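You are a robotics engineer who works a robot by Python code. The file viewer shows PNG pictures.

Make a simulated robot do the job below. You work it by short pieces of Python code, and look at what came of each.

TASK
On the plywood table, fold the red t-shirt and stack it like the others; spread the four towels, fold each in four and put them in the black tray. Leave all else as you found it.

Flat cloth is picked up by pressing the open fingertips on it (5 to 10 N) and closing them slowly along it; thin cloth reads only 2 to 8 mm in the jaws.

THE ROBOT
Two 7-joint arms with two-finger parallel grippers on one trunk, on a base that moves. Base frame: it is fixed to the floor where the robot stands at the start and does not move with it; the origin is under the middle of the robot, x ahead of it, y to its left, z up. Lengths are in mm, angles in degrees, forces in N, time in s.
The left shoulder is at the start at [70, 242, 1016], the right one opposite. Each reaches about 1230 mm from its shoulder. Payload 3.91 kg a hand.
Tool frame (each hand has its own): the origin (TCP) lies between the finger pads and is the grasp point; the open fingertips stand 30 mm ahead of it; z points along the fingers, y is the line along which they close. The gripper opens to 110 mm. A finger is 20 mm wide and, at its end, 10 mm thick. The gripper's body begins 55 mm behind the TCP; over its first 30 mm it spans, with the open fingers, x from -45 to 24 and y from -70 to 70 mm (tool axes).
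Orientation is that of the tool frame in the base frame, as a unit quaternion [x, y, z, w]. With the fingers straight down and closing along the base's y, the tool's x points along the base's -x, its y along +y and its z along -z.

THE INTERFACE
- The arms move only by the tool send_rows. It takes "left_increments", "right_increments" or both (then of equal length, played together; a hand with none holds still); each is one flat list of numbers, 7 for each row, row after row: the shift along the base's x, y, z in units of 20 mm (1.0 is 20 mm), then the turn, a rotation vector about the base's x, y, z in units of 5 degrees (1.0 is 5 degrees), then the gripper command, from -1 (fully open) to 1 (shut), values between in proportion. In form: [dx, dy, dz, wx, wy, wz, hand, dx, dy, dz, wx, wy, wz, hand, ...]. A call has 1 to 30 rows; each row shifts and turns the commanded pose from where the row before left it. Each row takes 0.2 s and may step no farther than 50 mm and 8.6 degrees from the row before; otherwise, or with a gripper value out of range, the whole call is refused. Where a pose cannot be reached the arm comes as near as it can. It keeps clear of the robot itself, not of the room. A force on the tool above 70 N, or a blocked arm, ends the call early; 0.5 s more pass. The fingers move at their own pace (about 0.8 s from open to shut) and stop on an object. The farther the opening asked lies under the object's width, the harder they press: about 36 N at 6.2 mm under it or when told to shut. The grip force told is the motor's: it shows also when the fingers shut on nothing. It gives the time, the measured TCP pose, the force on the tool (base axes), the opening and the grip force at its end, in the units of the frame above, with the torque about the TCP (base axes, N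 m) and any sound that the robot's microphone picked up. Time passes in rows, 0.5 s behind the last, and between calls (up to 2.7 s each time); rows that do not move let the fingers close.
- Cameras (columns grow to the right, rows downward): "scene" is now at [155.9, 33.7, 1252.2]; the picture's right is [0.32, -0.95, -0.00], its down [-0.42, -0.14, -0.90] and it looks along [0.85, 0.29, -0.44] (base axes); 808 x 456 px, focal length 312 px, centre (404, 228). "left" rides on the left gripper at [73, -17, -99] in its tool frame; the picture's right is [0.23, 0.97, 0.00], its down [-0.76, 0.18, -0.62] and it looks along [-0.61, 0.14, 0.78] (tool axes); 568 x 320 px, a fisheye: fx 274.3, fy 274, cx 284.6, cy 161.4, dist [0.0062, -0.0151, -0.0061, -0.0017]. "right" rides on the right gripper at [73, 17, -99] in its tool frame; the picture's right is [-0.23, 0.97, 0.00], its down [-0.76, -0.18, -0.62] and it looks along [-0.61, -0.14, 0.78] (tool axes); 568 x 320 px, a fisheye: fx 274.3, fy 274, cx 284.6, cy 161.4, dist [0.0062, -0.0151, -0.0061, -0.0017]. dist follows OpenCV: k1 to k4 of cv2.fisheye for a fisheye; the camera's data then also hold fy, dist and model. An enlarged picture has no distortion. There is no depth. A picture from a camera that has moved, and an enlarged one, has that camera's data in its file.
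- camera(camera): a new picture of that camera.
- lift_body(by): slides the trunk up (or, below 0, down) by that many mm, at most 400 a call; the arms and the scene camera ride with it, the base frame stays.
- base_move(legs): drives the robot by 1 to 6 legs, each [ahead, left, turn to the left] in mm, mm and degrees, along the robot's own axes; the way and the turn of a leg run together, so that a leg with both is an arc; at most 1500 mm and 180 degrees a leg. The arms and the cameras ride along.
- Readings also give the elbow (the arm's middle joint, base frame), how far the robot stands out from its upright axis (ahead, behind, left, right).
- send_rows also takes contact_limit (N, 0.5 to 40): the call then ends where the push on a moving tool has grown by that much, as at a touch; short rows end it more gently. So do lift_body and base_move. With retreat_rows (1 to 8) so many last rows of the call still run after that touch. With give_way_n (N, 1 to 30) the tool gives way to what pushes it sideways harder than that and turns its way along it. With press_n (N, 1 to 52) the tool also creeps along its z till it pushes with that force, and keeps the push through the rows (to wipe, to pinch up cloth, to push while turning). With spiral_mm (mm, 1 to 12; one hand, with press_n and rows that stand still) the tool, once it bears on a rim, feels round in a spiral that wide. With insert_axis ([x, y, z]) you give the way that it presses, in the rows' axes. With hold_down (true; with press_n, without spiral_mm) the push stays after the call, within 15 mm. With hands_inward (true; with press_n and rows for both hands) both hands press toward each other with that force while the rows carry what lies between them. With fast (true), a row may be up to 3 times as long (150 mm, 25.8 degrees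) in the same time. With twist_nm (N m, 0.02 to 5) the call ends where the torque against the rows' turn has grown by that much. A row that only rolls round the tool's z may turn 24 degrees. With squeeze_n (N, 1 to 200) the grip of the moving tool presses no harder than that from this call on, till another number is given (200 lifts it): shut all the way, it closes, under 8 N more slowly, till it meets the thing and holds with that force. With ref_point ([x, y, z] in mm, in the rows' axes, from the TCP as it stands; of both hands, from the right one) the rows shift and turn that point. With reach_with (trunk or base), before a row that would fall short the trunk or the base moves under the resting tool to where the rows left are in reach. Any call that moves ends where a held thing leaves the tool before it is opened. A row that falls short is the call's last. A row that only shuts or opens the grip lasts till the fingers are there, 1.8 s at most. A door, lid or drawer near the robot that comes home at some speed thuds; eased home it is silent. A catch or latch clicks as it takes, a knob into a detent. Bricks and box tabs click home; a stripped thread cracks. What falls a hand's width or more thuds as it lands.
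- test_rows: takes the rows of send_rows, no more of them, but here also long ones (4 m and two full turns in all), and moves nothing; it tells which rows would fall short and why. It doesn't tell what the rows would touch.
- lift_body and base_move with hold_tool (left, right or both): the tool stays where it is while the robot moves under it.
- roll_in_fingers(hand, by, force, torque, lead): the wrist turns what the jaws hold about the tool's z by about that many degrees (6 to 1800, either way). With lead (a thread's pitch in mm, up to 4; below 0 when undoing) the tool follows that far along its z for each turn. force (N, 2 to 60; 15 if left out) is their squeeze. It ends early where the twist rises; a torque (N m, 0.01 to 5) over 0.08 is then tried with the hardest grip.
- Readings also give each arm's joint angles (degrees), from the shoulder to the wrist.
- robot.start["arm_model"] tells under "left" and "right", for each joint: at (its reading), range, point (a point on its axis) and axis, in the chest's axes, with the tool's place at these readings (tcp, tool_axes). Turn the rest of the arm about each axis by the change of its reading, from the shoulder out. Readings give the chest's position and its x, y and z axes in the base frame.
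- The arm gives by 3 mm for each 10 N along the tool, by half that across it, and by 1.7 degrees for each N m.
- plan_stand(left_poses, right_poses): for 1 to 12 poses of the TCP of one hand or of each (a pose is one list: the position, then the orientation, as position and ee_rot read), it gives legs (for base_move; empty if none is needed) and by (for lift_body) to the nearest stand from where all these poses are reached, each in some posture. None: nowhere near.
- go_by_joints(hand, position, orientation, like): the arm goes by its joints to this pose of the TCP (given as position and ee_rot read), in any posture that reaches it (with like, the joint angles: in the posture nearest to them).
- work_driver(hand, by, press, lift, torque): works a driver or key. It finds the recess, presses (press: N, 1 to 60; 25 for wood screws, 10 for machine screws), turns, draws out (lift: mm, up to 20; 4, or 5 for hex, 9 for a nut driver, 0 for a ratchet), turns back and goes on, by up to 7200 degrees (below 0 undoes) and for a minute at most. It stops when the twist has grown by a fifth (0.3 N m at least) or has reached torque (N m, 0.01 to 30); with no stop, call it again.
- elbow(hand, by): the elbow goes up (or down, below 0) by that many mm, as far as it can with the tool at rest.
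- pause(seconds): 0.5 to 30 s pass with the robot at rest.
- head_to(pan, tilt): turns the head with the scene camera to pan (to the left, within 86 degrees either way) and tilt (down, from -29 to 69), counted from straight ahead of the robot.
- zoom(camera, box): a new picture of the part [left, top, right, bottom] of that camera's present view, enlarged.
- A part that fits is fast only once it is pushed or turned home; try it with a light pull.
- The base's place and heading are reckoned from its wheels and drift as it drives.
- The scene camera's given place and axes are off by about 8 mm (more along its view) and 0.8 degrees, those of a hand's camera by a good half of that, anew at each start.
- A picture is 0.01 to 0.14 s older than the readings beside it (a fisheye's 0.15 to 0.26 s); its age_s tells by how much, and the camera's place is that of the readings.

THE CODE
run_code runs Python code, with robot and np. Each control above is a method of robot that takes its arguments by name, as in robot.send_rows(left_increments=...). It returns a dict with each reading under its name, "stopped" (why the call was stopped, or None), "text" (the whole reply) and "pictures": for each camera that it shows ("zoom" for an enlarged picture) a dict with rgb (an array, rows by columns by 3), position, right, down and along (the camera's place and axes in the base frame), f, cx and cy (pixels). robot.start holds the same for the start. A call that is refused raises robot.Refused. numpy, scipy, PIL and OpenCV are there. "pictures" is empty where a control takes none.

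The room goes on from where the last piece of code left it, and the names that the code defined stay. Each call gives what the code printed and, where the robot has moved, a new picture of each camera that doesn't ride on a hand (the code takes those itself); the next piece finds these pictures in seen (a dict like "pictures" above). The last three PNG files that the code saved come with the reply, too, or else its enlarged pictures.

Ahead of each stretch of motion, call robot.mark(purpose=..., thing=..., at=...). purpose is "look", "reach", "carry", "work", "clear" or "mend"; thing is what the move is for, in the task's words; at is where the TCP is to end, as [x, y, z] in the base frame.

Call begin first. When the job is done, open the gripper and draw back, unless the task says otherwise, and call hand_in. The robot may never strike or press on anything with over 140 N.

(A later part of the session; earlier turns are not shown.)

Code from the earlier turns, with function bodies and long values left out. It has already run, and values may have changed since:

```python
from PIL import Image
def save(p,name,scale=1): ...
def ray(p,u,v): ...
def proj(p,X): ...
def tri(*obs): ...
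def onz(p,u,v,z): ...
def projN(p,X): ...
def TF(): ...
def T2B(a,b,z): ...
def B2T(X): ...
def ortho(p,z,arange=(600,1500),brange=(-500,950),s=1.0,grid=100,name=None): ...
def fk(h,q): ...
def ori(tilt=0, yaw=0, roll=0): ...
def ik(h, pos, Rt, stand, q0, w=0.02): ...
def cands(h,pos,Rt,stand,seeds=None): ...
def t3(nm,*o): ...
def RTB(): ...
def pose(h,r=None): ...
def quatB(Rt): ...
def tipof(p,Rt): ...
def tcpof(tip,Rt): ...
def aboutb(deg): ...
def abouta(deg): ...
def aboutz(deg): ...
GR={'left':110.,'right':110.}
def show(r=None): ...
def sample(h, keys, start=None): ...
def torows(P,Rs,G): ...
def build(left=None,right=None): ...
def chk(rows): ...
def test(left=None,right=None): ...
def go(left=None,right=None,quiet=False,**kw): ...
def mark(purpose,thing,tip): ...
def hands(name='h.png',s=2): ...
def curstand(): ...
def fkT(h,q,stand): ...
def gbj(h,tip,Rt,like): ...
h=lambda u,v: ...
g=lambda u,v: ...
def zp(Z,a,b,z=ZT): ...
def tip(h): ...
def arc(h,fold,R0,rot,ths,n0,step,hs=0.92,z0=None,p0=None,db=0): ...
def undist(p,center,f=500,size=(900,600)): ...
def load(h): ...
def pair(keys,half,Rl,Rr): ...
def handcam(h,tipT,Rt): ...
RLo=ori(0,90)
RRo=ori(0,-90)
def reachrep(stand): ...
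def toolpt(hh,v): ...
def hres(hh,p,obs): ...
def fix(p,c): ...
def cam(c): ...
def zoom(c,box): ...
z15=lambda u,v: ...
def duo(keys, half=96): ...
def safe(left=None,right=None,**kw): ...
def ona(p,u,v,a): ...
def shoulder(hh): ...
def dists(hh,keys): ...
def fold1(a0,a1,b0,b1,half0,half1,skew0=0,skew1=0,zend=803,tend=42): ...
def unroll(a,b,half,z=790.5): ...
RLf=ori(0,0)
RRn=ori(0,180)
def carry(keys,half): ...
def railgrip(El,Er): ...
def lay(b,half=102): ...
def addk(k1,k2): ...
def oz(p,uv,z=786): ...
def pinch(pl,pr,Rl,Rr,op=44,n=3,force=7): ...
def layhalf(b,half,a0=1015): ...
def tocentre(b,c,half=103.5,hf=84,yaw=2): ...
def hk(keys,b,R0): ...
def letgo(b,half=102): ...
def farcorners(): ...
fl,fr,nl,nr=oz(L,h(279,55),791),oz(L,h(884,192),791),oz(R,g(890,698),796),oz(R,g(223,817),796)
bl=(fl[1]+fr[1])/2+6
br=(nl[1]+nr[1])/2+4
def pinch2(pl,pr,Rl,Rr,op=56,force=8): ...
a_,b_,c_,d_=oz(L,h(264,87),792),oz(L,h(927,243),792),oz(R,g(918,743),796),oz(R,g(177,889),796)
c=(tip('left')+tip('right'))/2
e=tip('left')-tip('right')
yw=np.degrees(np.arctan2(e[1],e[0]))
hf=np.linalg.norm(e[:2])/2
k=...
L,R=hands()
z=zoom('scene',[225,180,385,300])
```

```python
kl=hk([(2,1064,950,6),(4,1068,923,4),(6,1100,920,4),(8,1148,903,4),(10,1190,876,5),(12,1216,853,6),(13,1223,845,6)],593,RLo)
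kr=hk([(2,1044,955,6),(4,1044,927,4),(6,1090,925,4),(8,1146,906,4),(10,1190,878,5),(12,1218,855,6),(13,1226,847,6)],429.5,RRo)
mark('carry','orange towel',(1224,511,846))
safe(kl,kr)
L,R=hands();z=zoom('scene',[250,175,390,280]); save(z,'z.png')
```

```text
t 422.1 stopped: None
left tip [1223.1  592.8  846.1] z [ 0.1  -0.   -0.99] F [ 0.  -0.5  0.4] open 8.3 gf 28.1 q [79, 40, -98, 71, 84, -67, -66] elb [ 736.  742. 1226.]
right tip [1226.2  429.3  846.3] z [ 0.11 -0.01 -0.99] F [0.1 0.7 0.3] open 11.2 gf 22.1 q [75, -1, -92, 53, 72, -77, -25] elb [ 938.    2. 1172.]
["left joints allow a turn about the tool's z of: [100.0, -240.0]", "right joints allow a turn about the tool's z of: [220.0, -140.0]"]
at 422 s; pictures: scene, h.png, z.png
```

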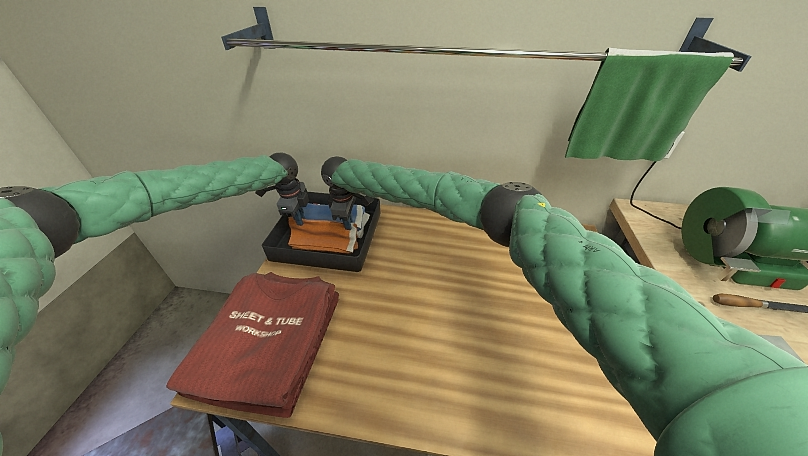

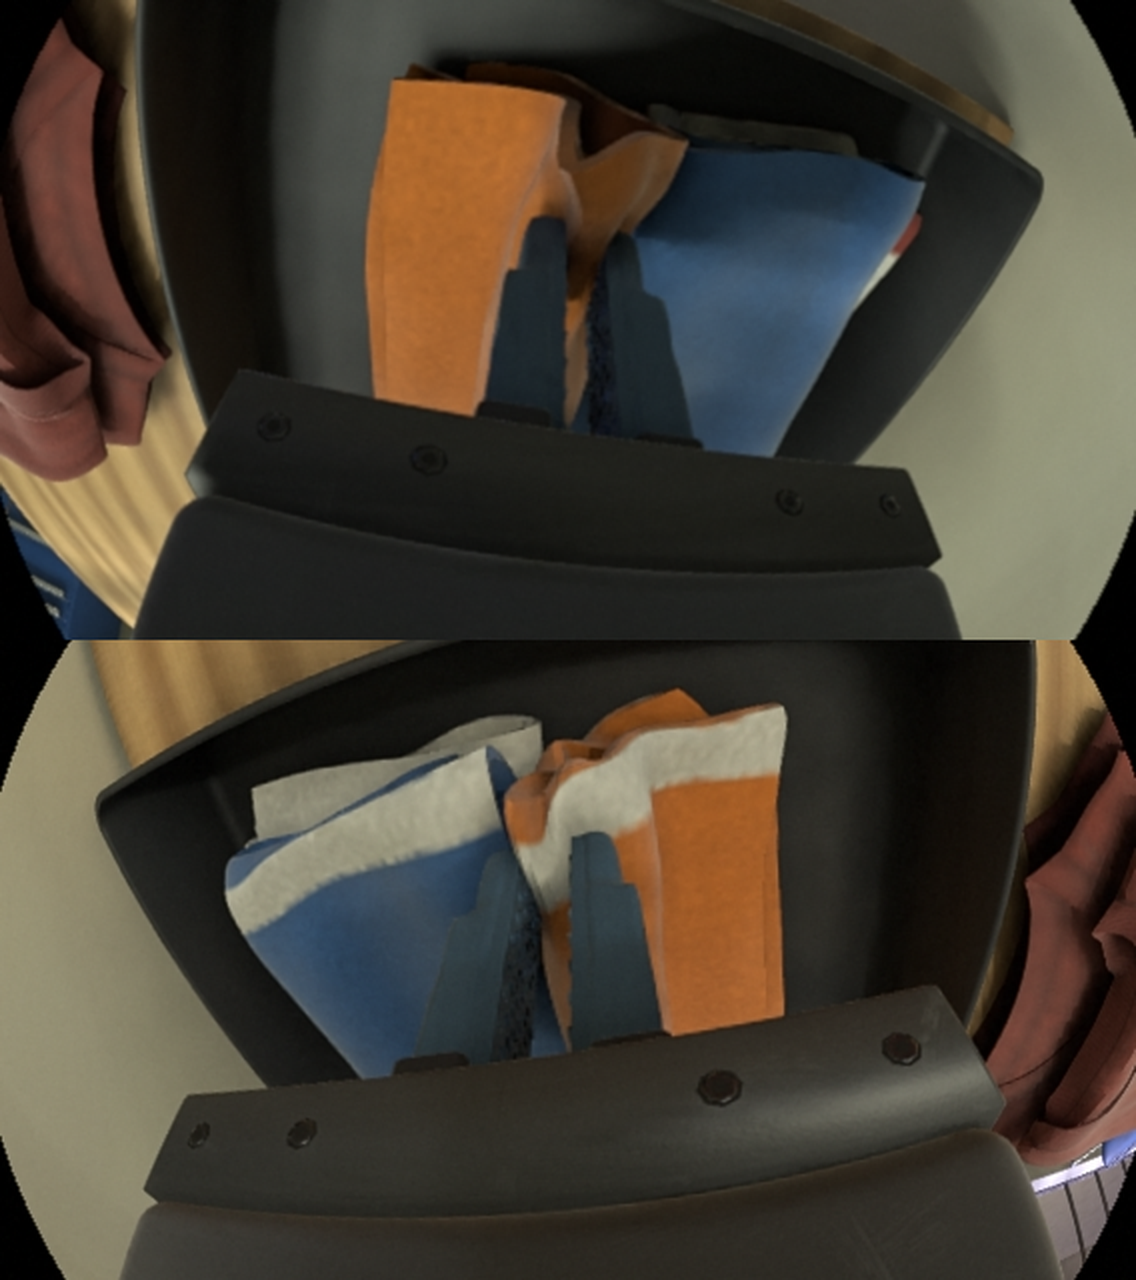

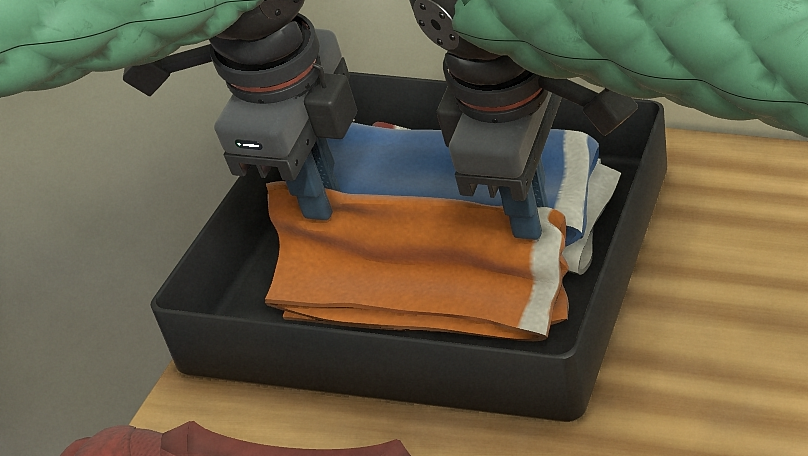

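```python
t3('top L',(z,265,302),(L,*h(392,81)))
t3('top R',(z,547,334),(R,*g(784,706)))
t3('low R',(z,567,319),(R,*g(680,690)))
t3('low L',(z,283,318),(L,*h(472,64)))
t3('white fold R',(z,580,273),(R,*g(541,720)))
t3('blue R',(z,582,229),(R,*g(487,748)))
```

```text
top L [1160.  622.  799.] [3.4, 3.4]
top R [1152.  402.  804.] [0.6, 0.6]
low R [1183.  396.  789.] [0.5, 0.5]
low L [1182.  624.  761.] [5.8, 5.8]
white fold R [1230.  398.  793.] [0.5, 0.5]
blue R [1238.  394.  833.] [0.1, 0.1]
at 422 s; pictures: none, as the robot has not moved
```

```python
kl=hk([(2,1208,838,4),(4,1202,820,3),(6,1206,807,2)],593,RLo)
kr=hk([(2,1213,839,4),(4,1208,821,3),(6,1212,808,2)],429.5,RRo)
mark('carry','orange towel',(1209,511,807))
safe(kl,kr)
L,R=hands();z=zoom('scene',[250,175,390,280]); save(z,'z.png')
```

```text
t 423.8 stopped: None
left tip [1205.8  591.   809.9] z [ 0.04 -0.01 -1.  ] F [-0.6 -5.2  8.6] open 8.3 gf 28.1 q [77, 39, -99, 69, 86, -68, -67] elb [ 739.  734. 1210.]
right tip [1212.2  429.6  809.8] z [ 0.04  0.01 -1.  ] F [0.7 2.6 3.9] open 11.2 gf 22.6 q [72, -2, -90, 49, 74, -77, -28] elb [ 928.   13. 1148.]
["left joints allow a turn about the tool's z of: [100.0, -240.0]", "right joints allow a turn about the tool's z of: [210.0, -140.0]"]
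at 424 s; pictures: scene, h.png, z.png
```

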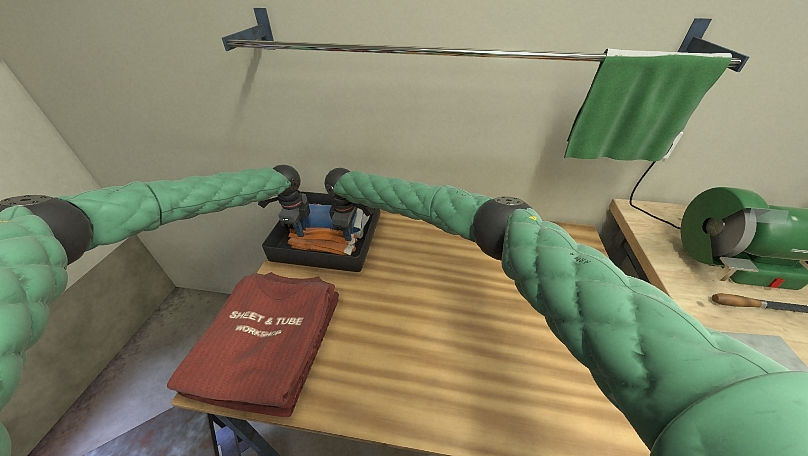

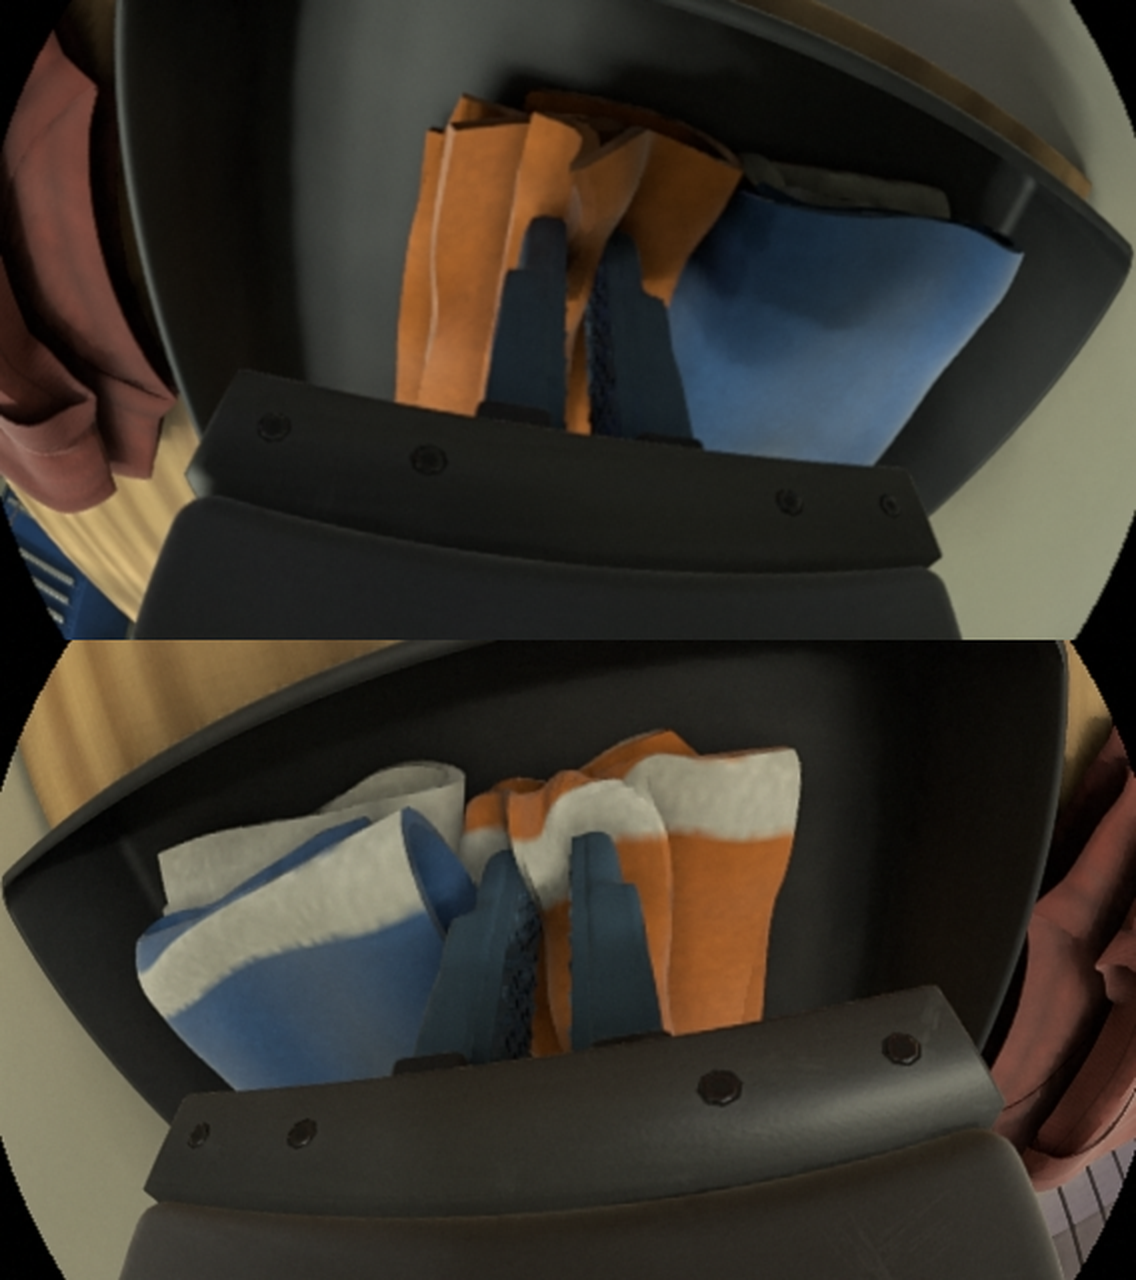

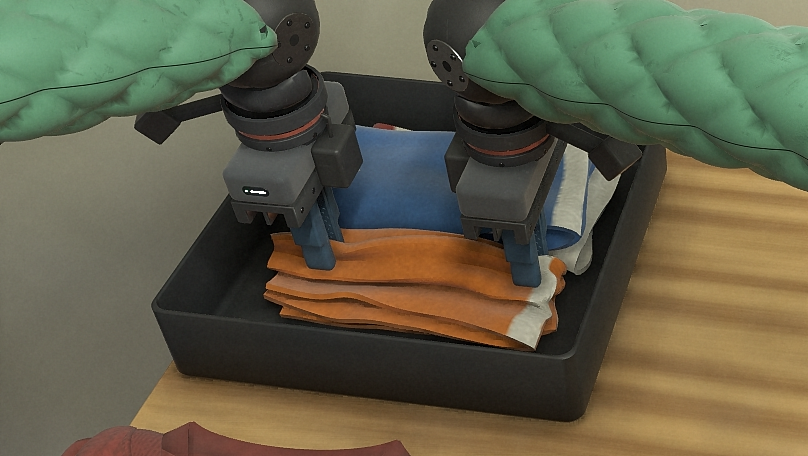

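```python
kl=hk([(2,1198,850,3),(5,1170,925,4),(8,1110,980,5),(10,1068,978,5)],593,RLo)
kr=hk([(2,1203,850,3),(5,1170,925,4),(8,1100,982,5),(10,1046,980,5)],429.5,RRo)
mark('mend','orange towel',(1057,511,979))
safe(kl,kr)
L,R=hands();z=zoom('scene',[225,180,385,300]); save(z,'z.png')
```

```text
t 426.2 stopped: None
left tip [1066.4  593.8  975.6] z [ 0.08  0.01 -1.  ] F [-0.1 -3.1  0.3] open 8.3 gf 28.3 q [88, 57, -98, 100, 83, -76, -54] elb [ 616.  840. 1295.]
right tip [1044.5  429.4  979.4] z [ 0.09 -0.   -1.  ] F [ 0.9  3.5 -0.6] open 11.2 gf 22.3 q [80, 8, -89, 87, 75, -89, -2] elb [ 962.  -75. 1222.]
["left joints allow a turn about the tool's z of: [110.0, -230.0]", "right joints allow a turn about the tool's z of: [190.0, -170.0]"]
at 428 s; pictures: scene, h.png, z.png
```

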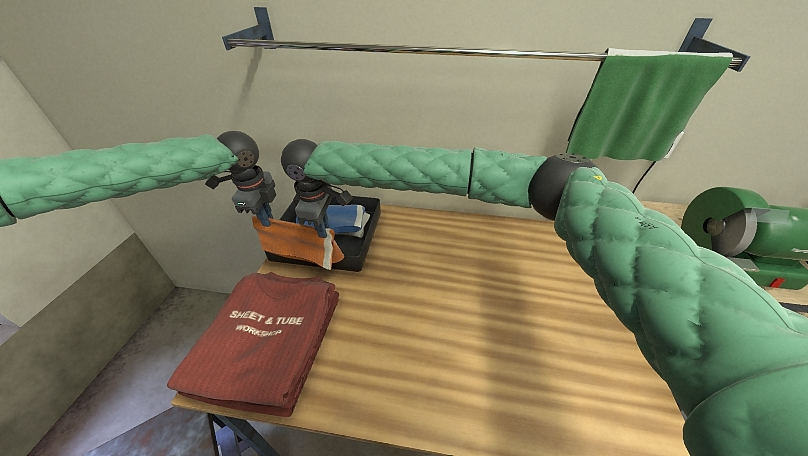

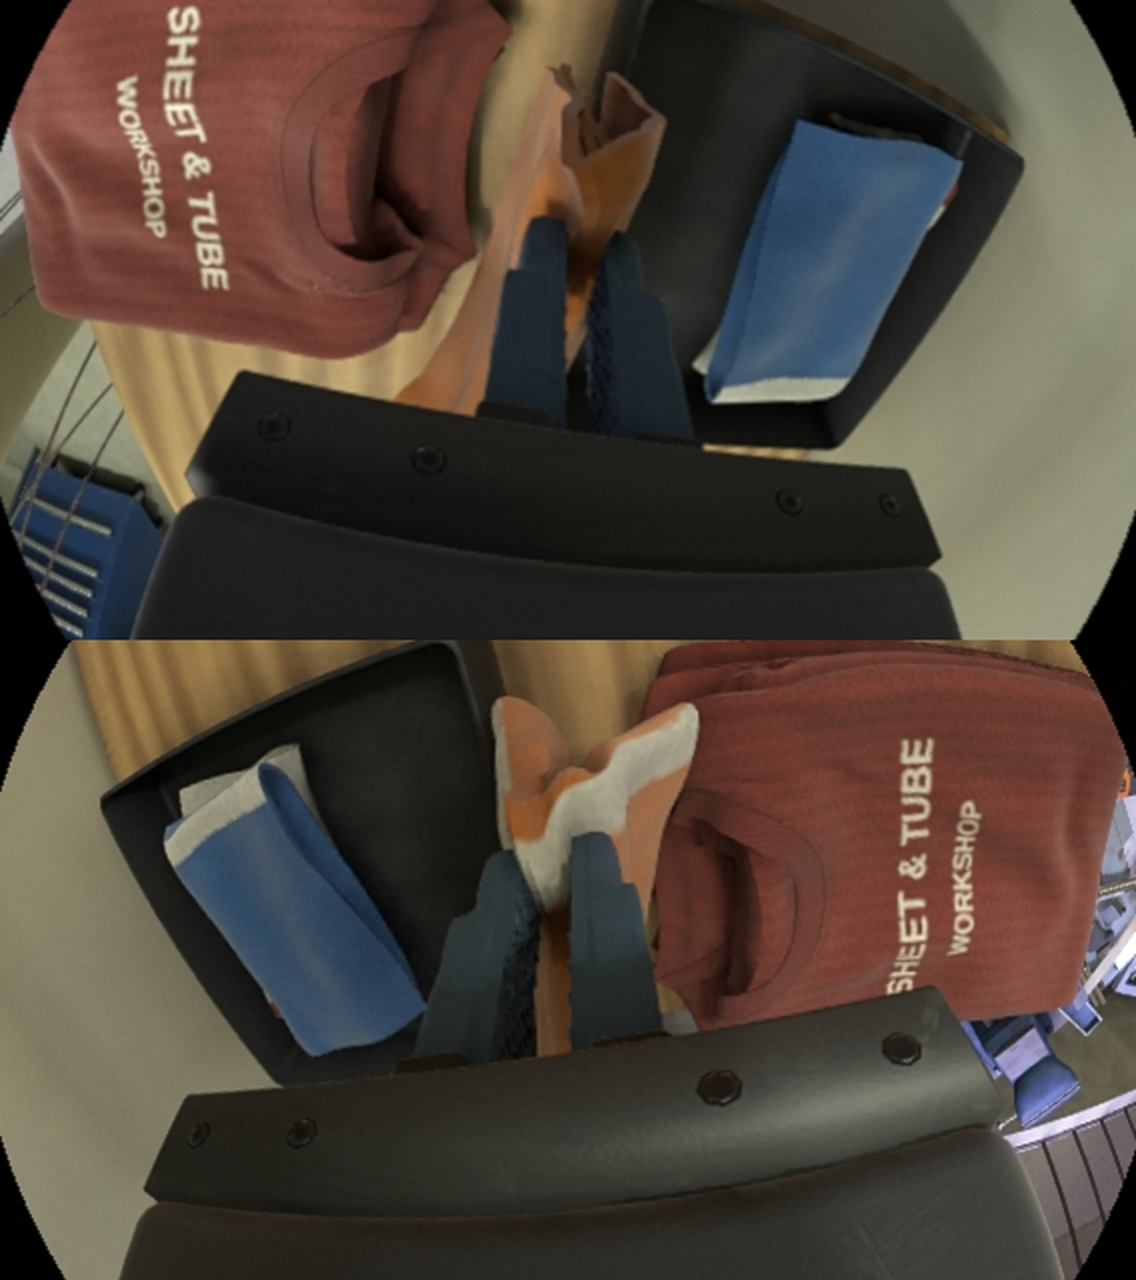

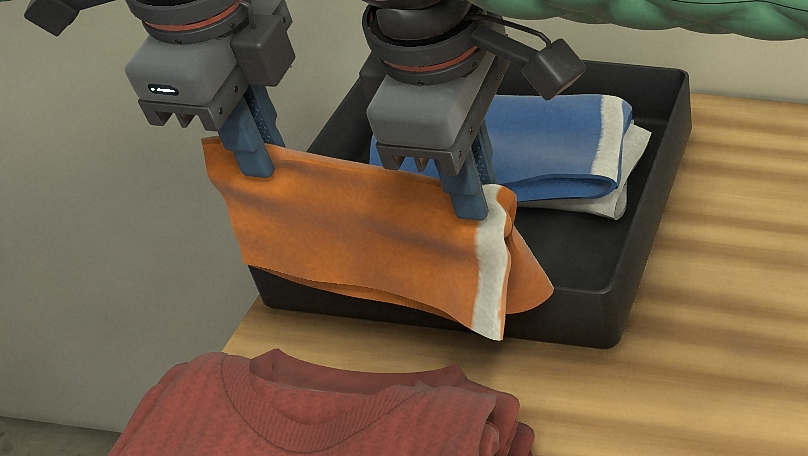

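```python
t3('far-right',(z,553,287),(R,*g(497,700)))
kl=hk([(2,1064,938,4),(4,1070,903,3),(6,1100,898,2),(8,1130,885,2),(10,1152,860,2),(12,1172,832,2),(13,1182,820,2)],593,RLo)
kr=hk([(2,1044,940,4),(4,1060,910,3),(6,1098,903,2),(8,1130,888,2),(10,1153,862,2),(12,1174,834,2),(13,1185,821,2)],430,RRo)
mark('carry','orange towel',(1184,511,820))
safe(kl,kr)
L,R=hands();z=zoom('scene',[250,175,390,280]); save(z,'z.png')
```

```text
far-right [1075.  399.  867.] [1.4, 1.4]
t 430.9 stopped: None
left tip [1183.6  594.   818.8] z [ 0.04  0.   -1.  ] F [ 0.1 -1.2  0.8] open 8.3 gf 28.1 q [78, 42, -100, 74, 84, -68, -64] elb [ 721.  755. 1221.]
right tip [1186.6  429.8  820.5] z [ 0.04 -0.   -1.  ] F [-0.3  1.2 -0.1] open 11.2 gf 22.9 q [73, 0, -92, 56, 74, -78, -24] elb [ 935.   -7. 1154.]
["left joints allow a turn about the tool's z of: [100.0, -240.0]", "right joints allow a turn about the tool's z of: [200.0, -140.0]"]
at 431 s; pictures: scene, h.png, z.png
```

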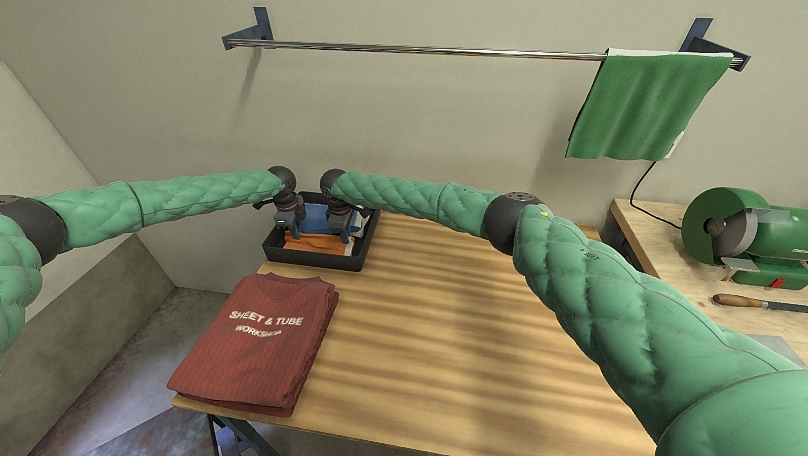

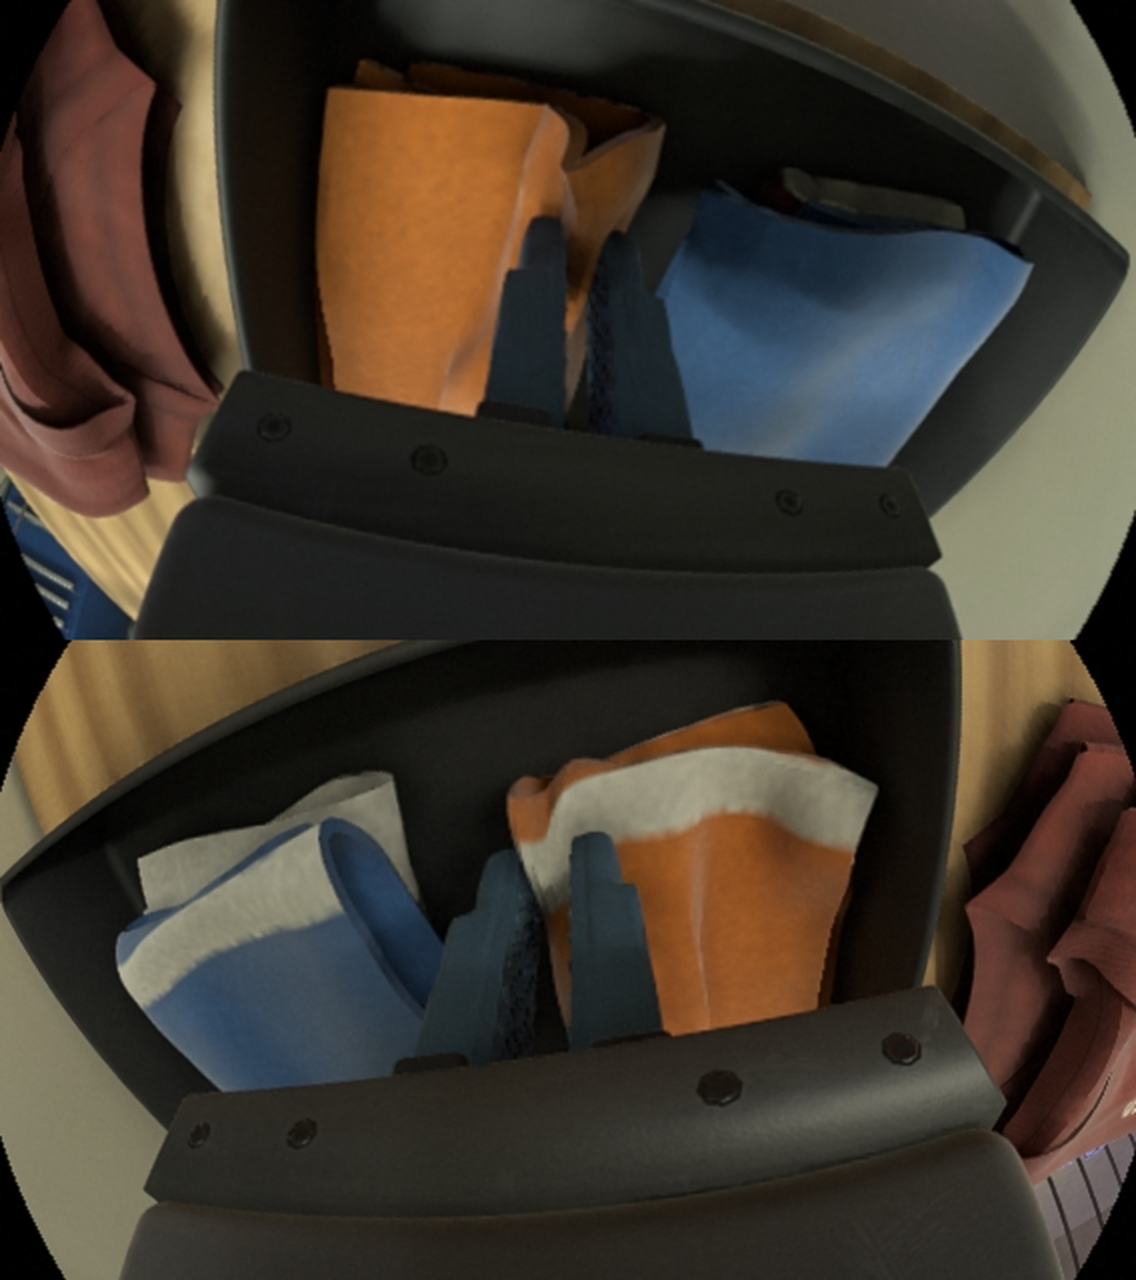

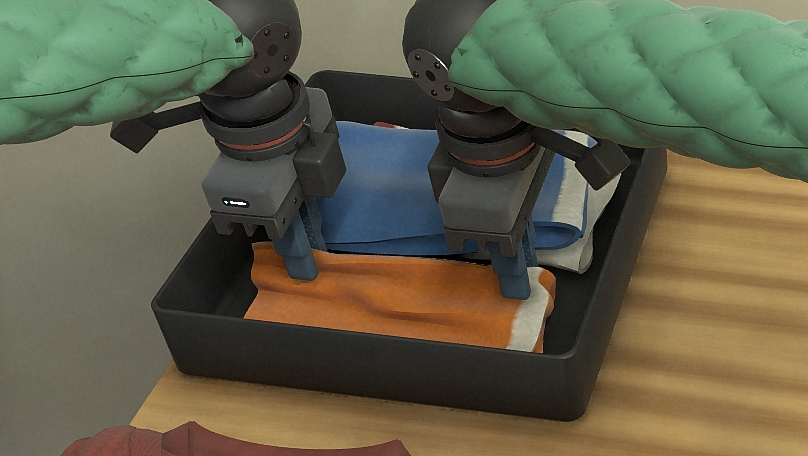

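```python
kl=hk([(2,1197,810,0),(3,1203,807,0),(4,1203,807,0,9),(6,1202,808,0,20),(8,1204,835,2,20),(11,1200,890,10,26)],593,RLo)
kr=hk([(2,1204,812,0),(3,1212,808,0),(4,1212,808,0,12),(6,1212,809,0,23),(8,1215,836,2,23),(11,1200,890,10,26)],430,RRo)
mark('carry','orange towel',(1207,511,807))
safe(kl[:2],kr[:2],quiet=True)
L0,R0=hands('h0.png')
mark('clear','orange towel',(1200,511,890))
sh=lambda k:[(x[0]-3,)+x[1:] for x in k[2:]]
safe(sh(kl),sh(kr))
L,R=hands();z=zoom('scene',[250,175,390,280]); save(z,'z.png')
```

```text
t 434.9 stopped: None
left tip [1199.9  593.4  889.3] z [ 0.18 -0.   -0.98] F [ 0.5 -0.3  0. ] open 26.8 gf 0.1 q [81, 45, -98, 80, 81, -66, -61] elb [ 703.  776. 1250.]
right tip [1200.2  430.3  890. ] z [ 0.17 -0.   -0.99] F [0.1 0.3 0.2] open 25.5 gf 0.0 q [77, 2, -92, 64, 70, -78, -18] elb [ 950.  -28. 1195.]
["left joints allow a turn about the tool's z of: [110.0, -230.0]", "right joints allow a turn about the tool's z of: [200.0, -150.0]"]
at 435 s; pictures: scene, h0.png, h.png, z.png
```

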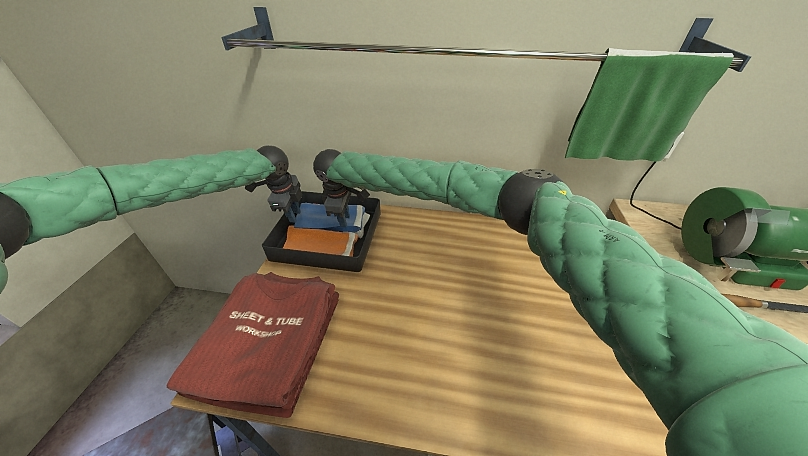

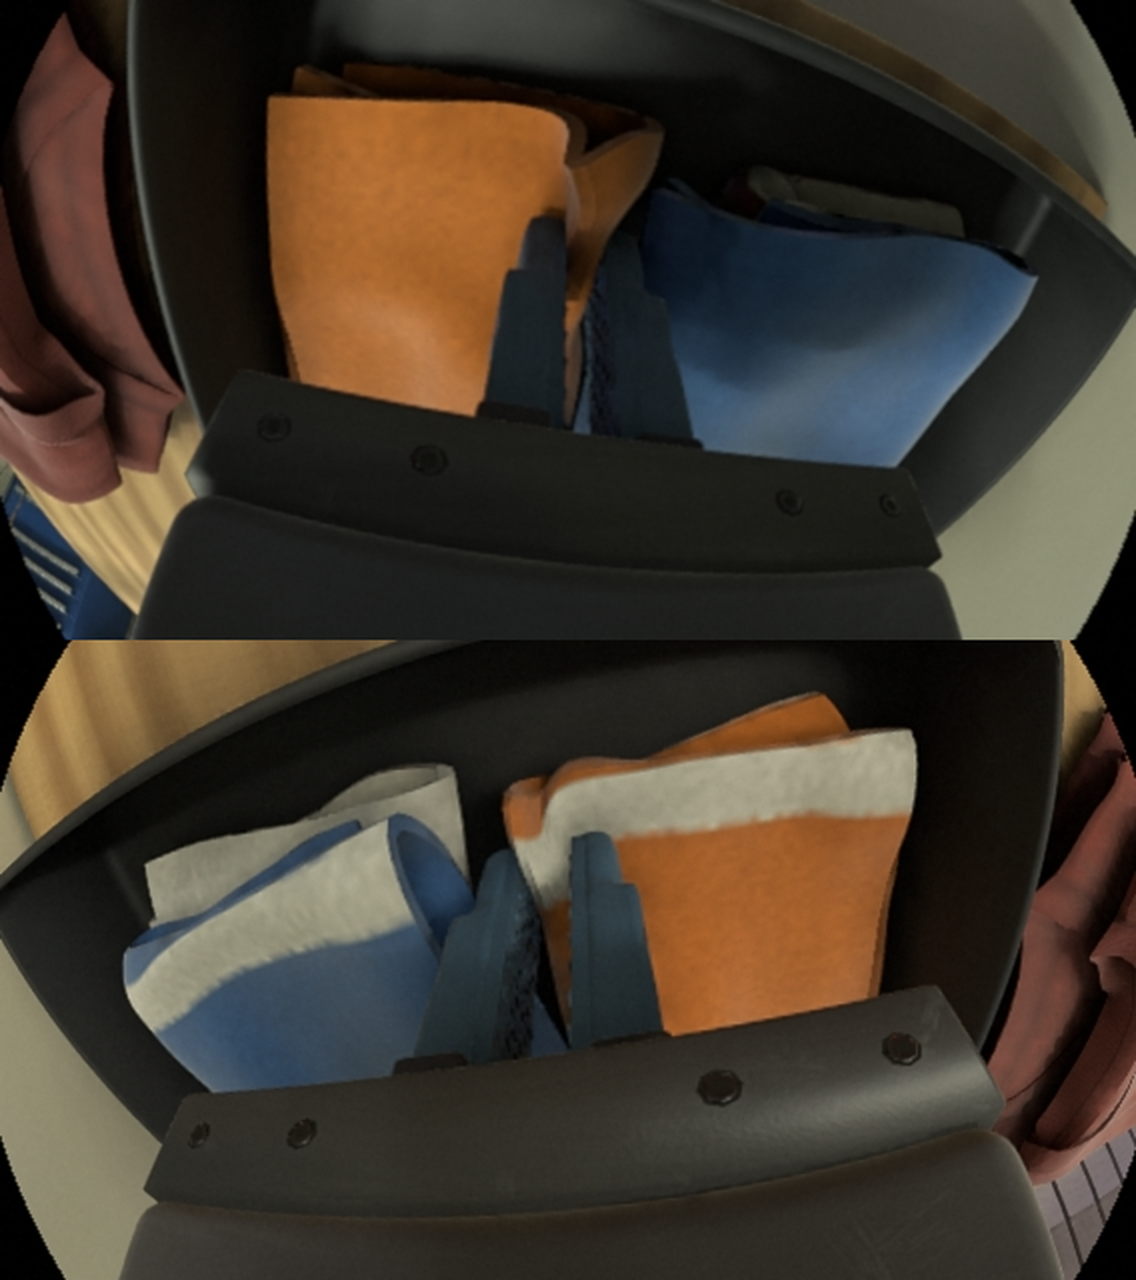

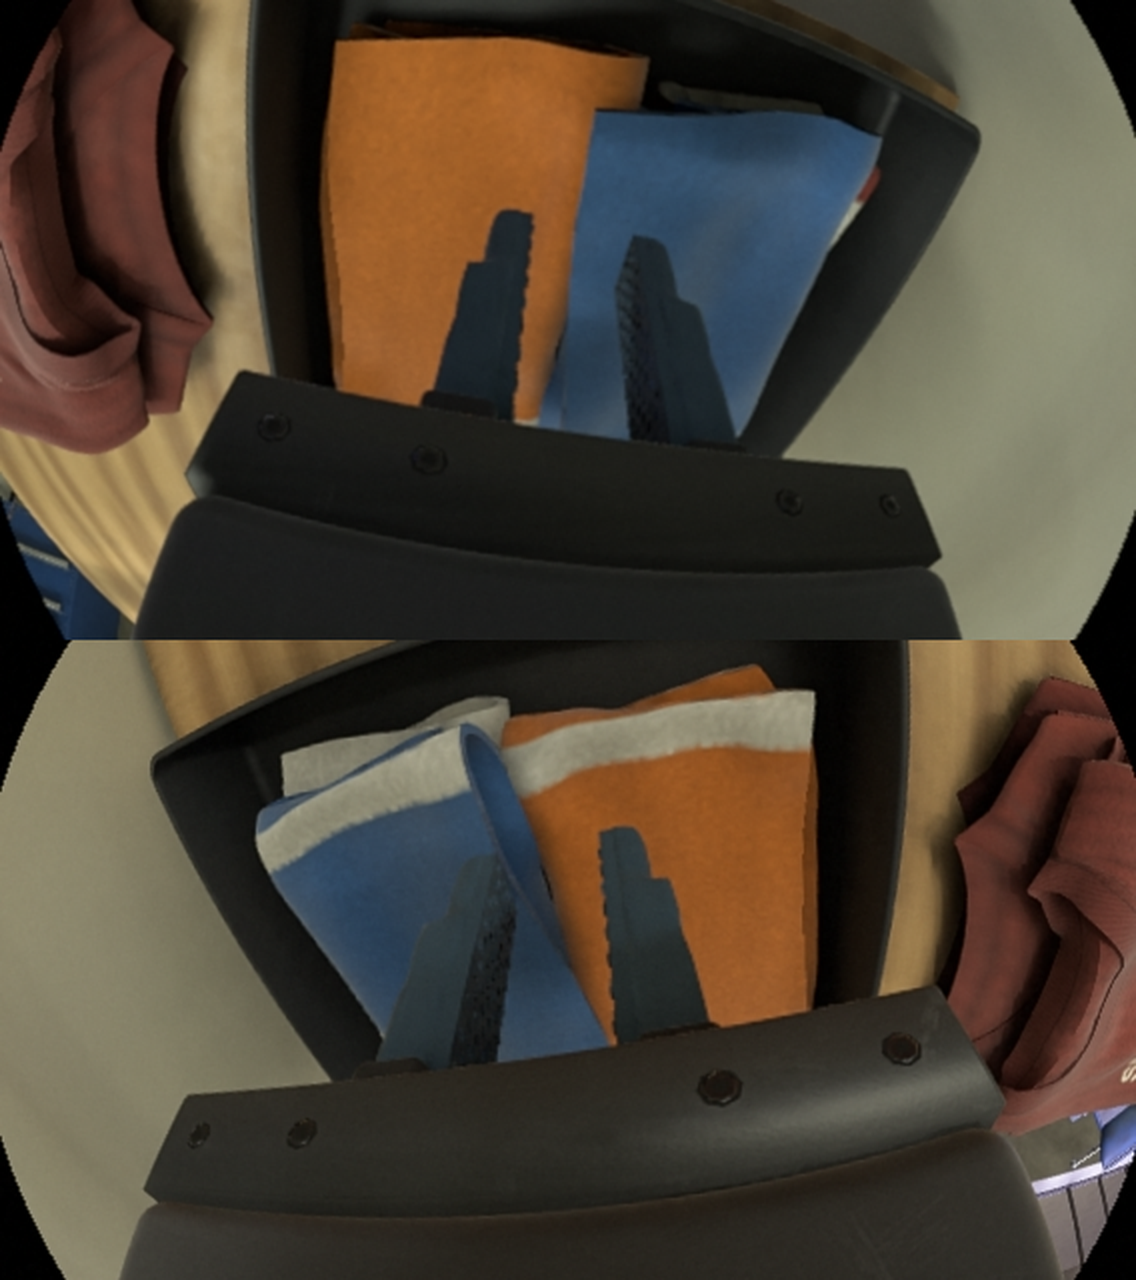

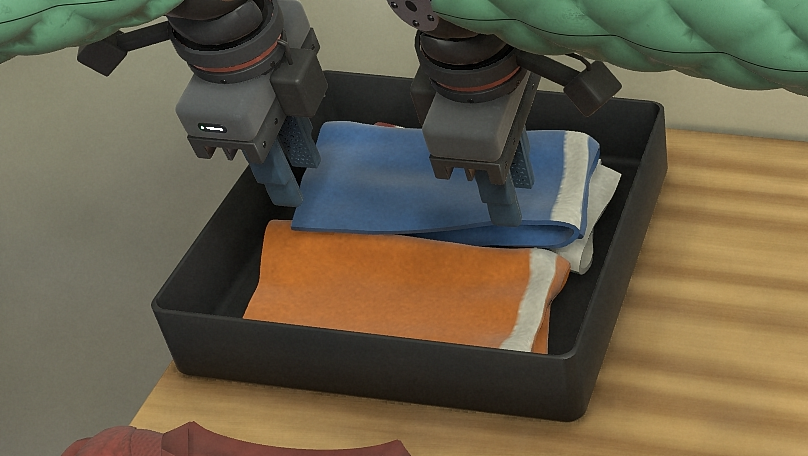

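```python
t3('or fold L',(z,270,221),(L,*h(649,58)))
t3('or stripe',(z,531,250),(R,*g(522,797)))
t3('blue top L',(z,292,227),(L,*h(595,113)))
print('or corners',oz(L,h(336,42),803),oz(L,h(355,26),797),oz(L,h(388,21),788),oz(R,g(814,691),808),oz(R,g(757,665),790))
zb=zoom('scene',[550,100,690,179]); save(zb,'zb.png')
```

```text
or fold L [1225.  641.  824.] [3.8, 3.8]
or stripe [1230.  435.  813.] [0.1, 0.1]
blue top L [1211.  617.  831.] [1.5, 1.5]
or corners [1116.1  623.8] [1121.8  629.3] [1133.4  630.7] [1110.4  407.7] [1128.9  399.5]
at 435 s; pictures: zb.png
```

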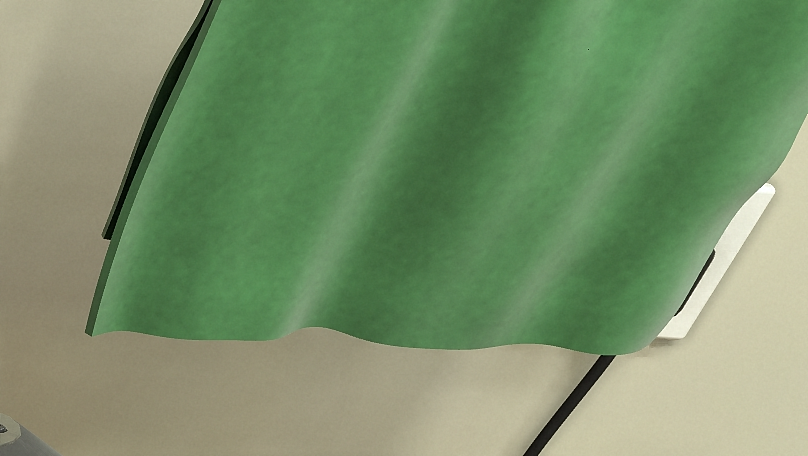

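```python
print(ona(zb,90,335,1246),ona(zb,650,345,1255))
k=duo([(3,(1185,470,950),24,32),(8,(1140,290,1020),50,46),(14,(1130,10,1060),85,56),(19,(1165,-205,1075),118,56),(22,(1195,-272,1085),135,56)],half=95)
print(dists('left',k[0]),dists('right',k[1]))
mark('reach','green towel',(1195,-272,1085))
safe(*k)
L,R=hands()
zb=zoom('scene',[550,100,690,179]); save(zb,'zb.png')
```

```text
[1246. -162. 1136.] [1255. -389. 1145.]
[853. 827. 800. 773. 741. 707. 673. 645. 625. 612. 605. 606. 614. 628. 649. 678. 716. 759. 803. 844. 880. 915. 948.] [931. 901. 869. 836. 798. 756. 712. 671. 636. 605. 577. 555. 539. 531. 531. 542. 564. 594. 628. 663. 695. 728. 761.]
t 440.4 stopped: None
left tip [1195.7 -177.5 1084.3] z [0.71 0.   0.71] F [-0.6  0.6 -0.3] open 55.9 gf 0.1 q [69, -15, -108, 60, -60, -93, 27] elb [ 854.  258. 1119.]
right tip [1197.  -367.5 1083.9] z [0.7  0.01 0.71] F [1.7 1.8 1.2] open 54.6 gf 0.0 q [78, 70, -118, 96, -74, -91, 61] elb [ 708. -578. 1253.]
["left joints allow a turn about the tool's z of: [210.0, -140.0]", "right joints allow a turn about the tool's z of: [110.0, -230.0]"]
at 440 s; pictures: scene, h.png, zb.png
```

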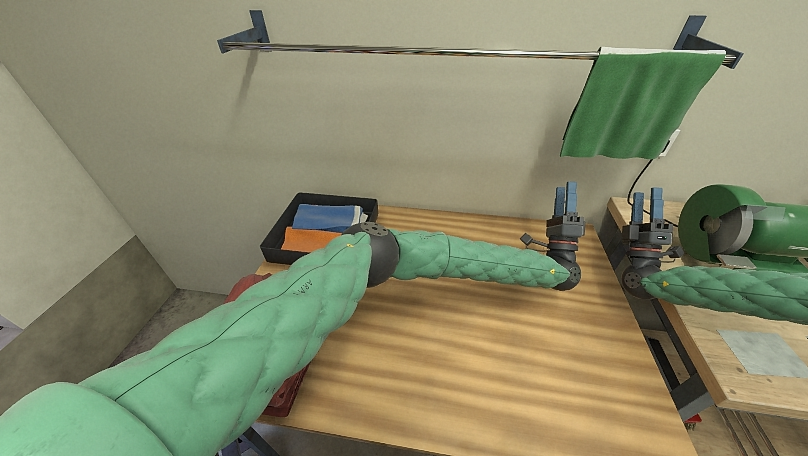

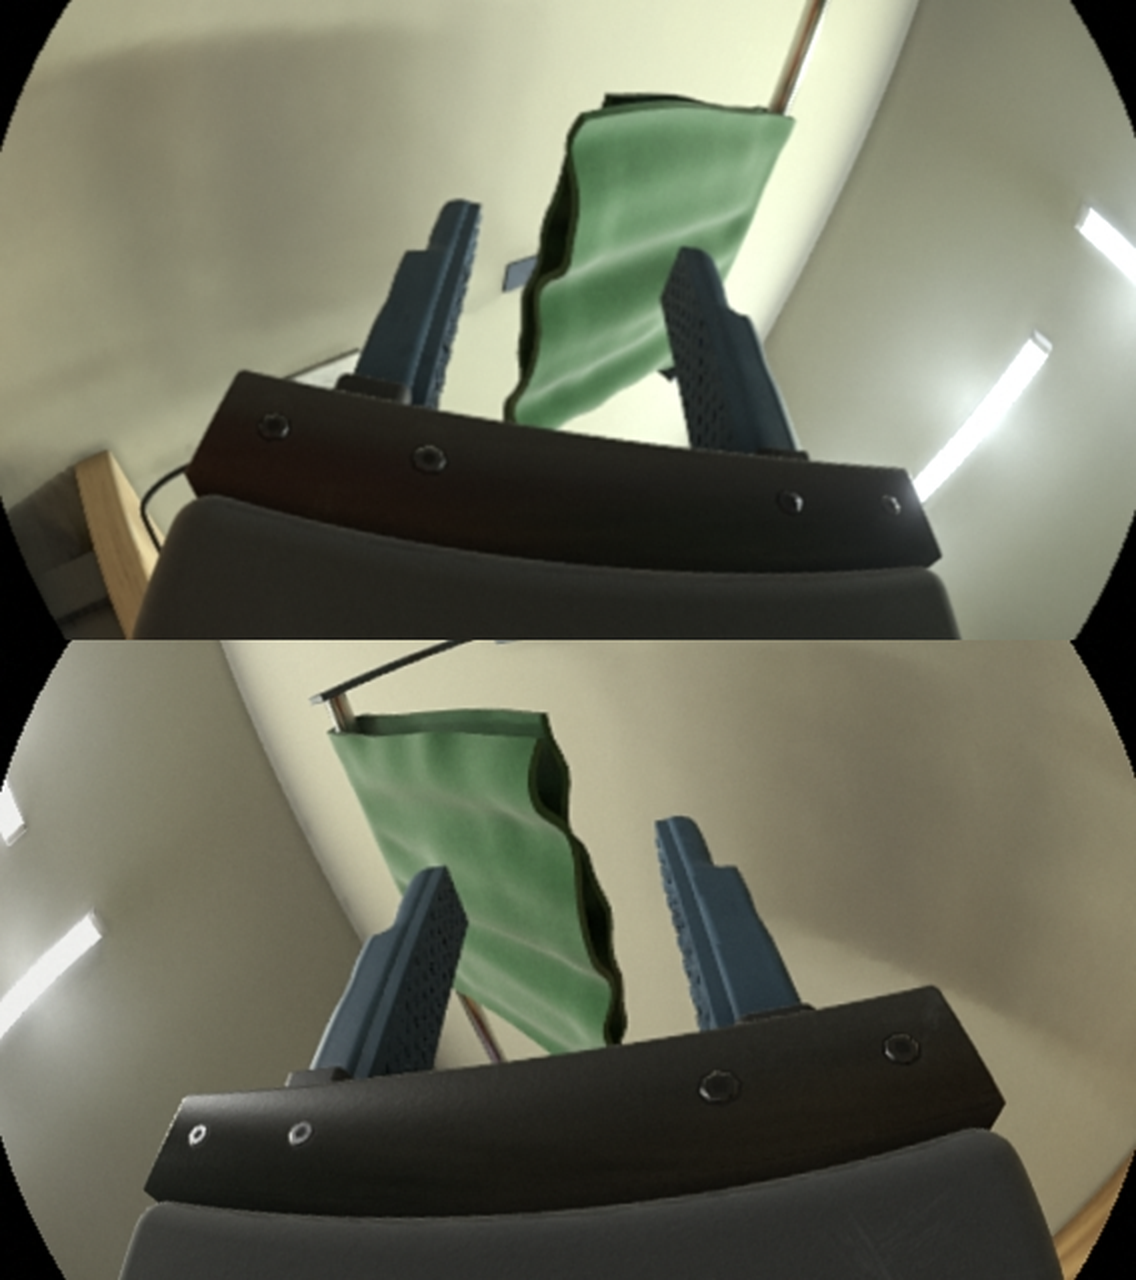

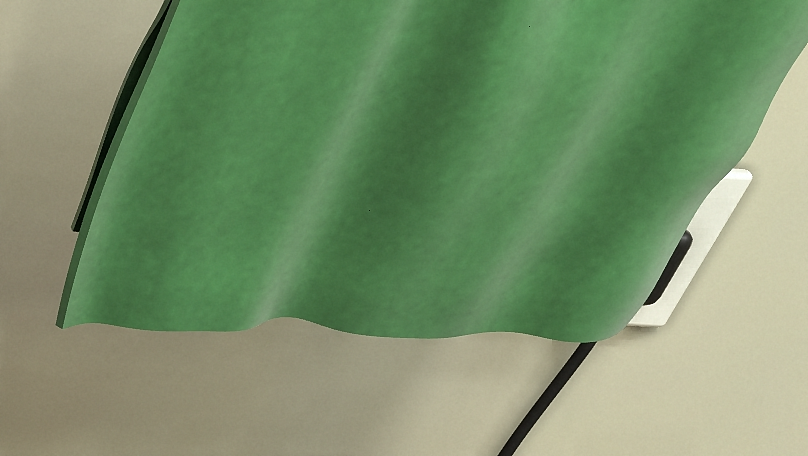

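```python
zl=zoom('left',[255,30,335,130]);zr=zoom('right',[230,20,310,120])
a=np.asarray(zl['rgb']).astype(float);b=np.asarray(zr['rgb']).astype(float);n=min(len(a),len(b))
Image.fromarray((255*(np.hstack([a[:n],b[:n]])/255)**0.7).astype(np.uint8)).save('zz.png')
t3('L',(zb,60,326),(L,*h(581,117)))
t3('Lback',(zb,74,230),(L,*h(606,96)))
t3('R',(zb,625,330),(R,*g(539,739)))
t3('Rbelly',(zb,592,342),(R,*g(531,790)))
```

```text
L [1248. -161. 1135.] [0.6, 0.6]
Lback [1268. -160. 1171.] [0.6, 0.6]
R [1252. -385. 1147.] [2.3, 2.3]
Rbelly [1240. -368. 1146.] [2.4, 2.4]
at 440 s; pictures: zz.png
```

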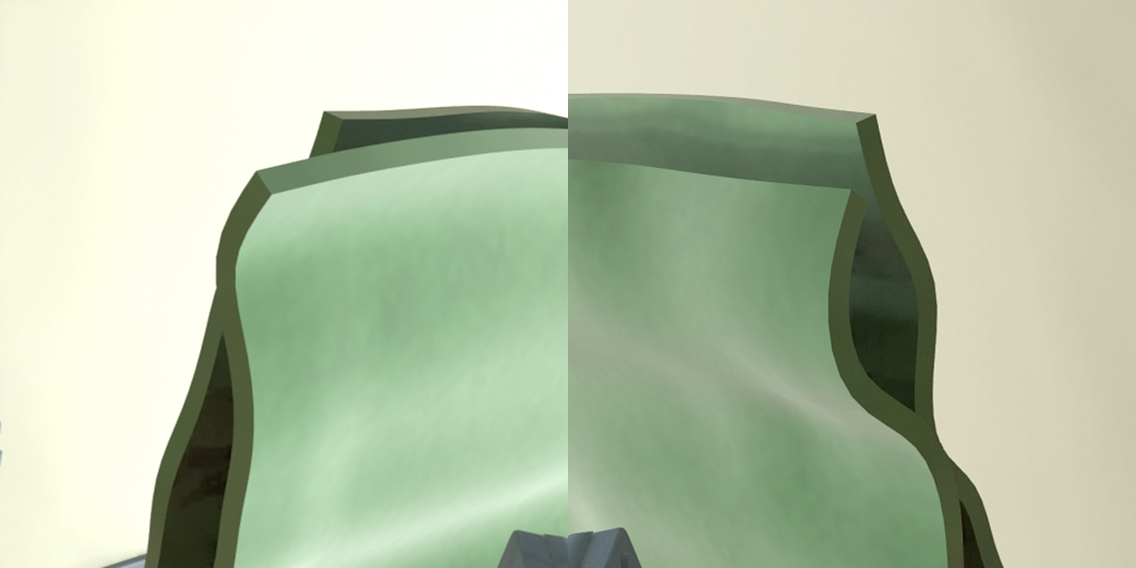

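```python
for uv in [(289,195),(272,270),(272,330),(290,385)]: print('R front',oz(zr,uv,1145))
for uv in [(265,182),(228,260),(232,320),(243,400)]: print('L front',oz(zl,uv,1135))
mark('reach','green towel',(1255,-272,1159))
safe(*railgrip((1250,-178,1135),(1239,-365,1143)))
L,R=hands()
```

```text
R front [1252.3 -382.9]
R front [1245.4 -374.2]
R front [1242.4 -366.1]
R front [1242.9 -356.7]
L front [1246.6 -160.2]
L front [1250. -173.]
L front [1246.5 -180.8]
L front [1240.7 -191.2]
t 443.7 stopped: None
left tip [1259.7 -178.  1154.9] z [ 0.71 -0.01  0.7 ] F [-0.6  0.8 -0.2] open 3.1 gf 29.0 q [74, -16, -105, 55, -58, -86, 29] elb [ 866.  249. 1162.]
right tip [1247.2 -364.4 1164.3] z [ 0.71 -0.01  0.71] F [1.8 1.5 1.1] open 3.1 gf 36.0 q [84, 70, -115, 96, -71, -83, 59] elb [ 712. -578. 1276.]
["left joints allow a turn about the tool's z of: [210.0, -140.0]", "right joints allow a turn about the tool's z of: [110.0, -230.0]"]
at 444 s; pictures: scene, h.png
```

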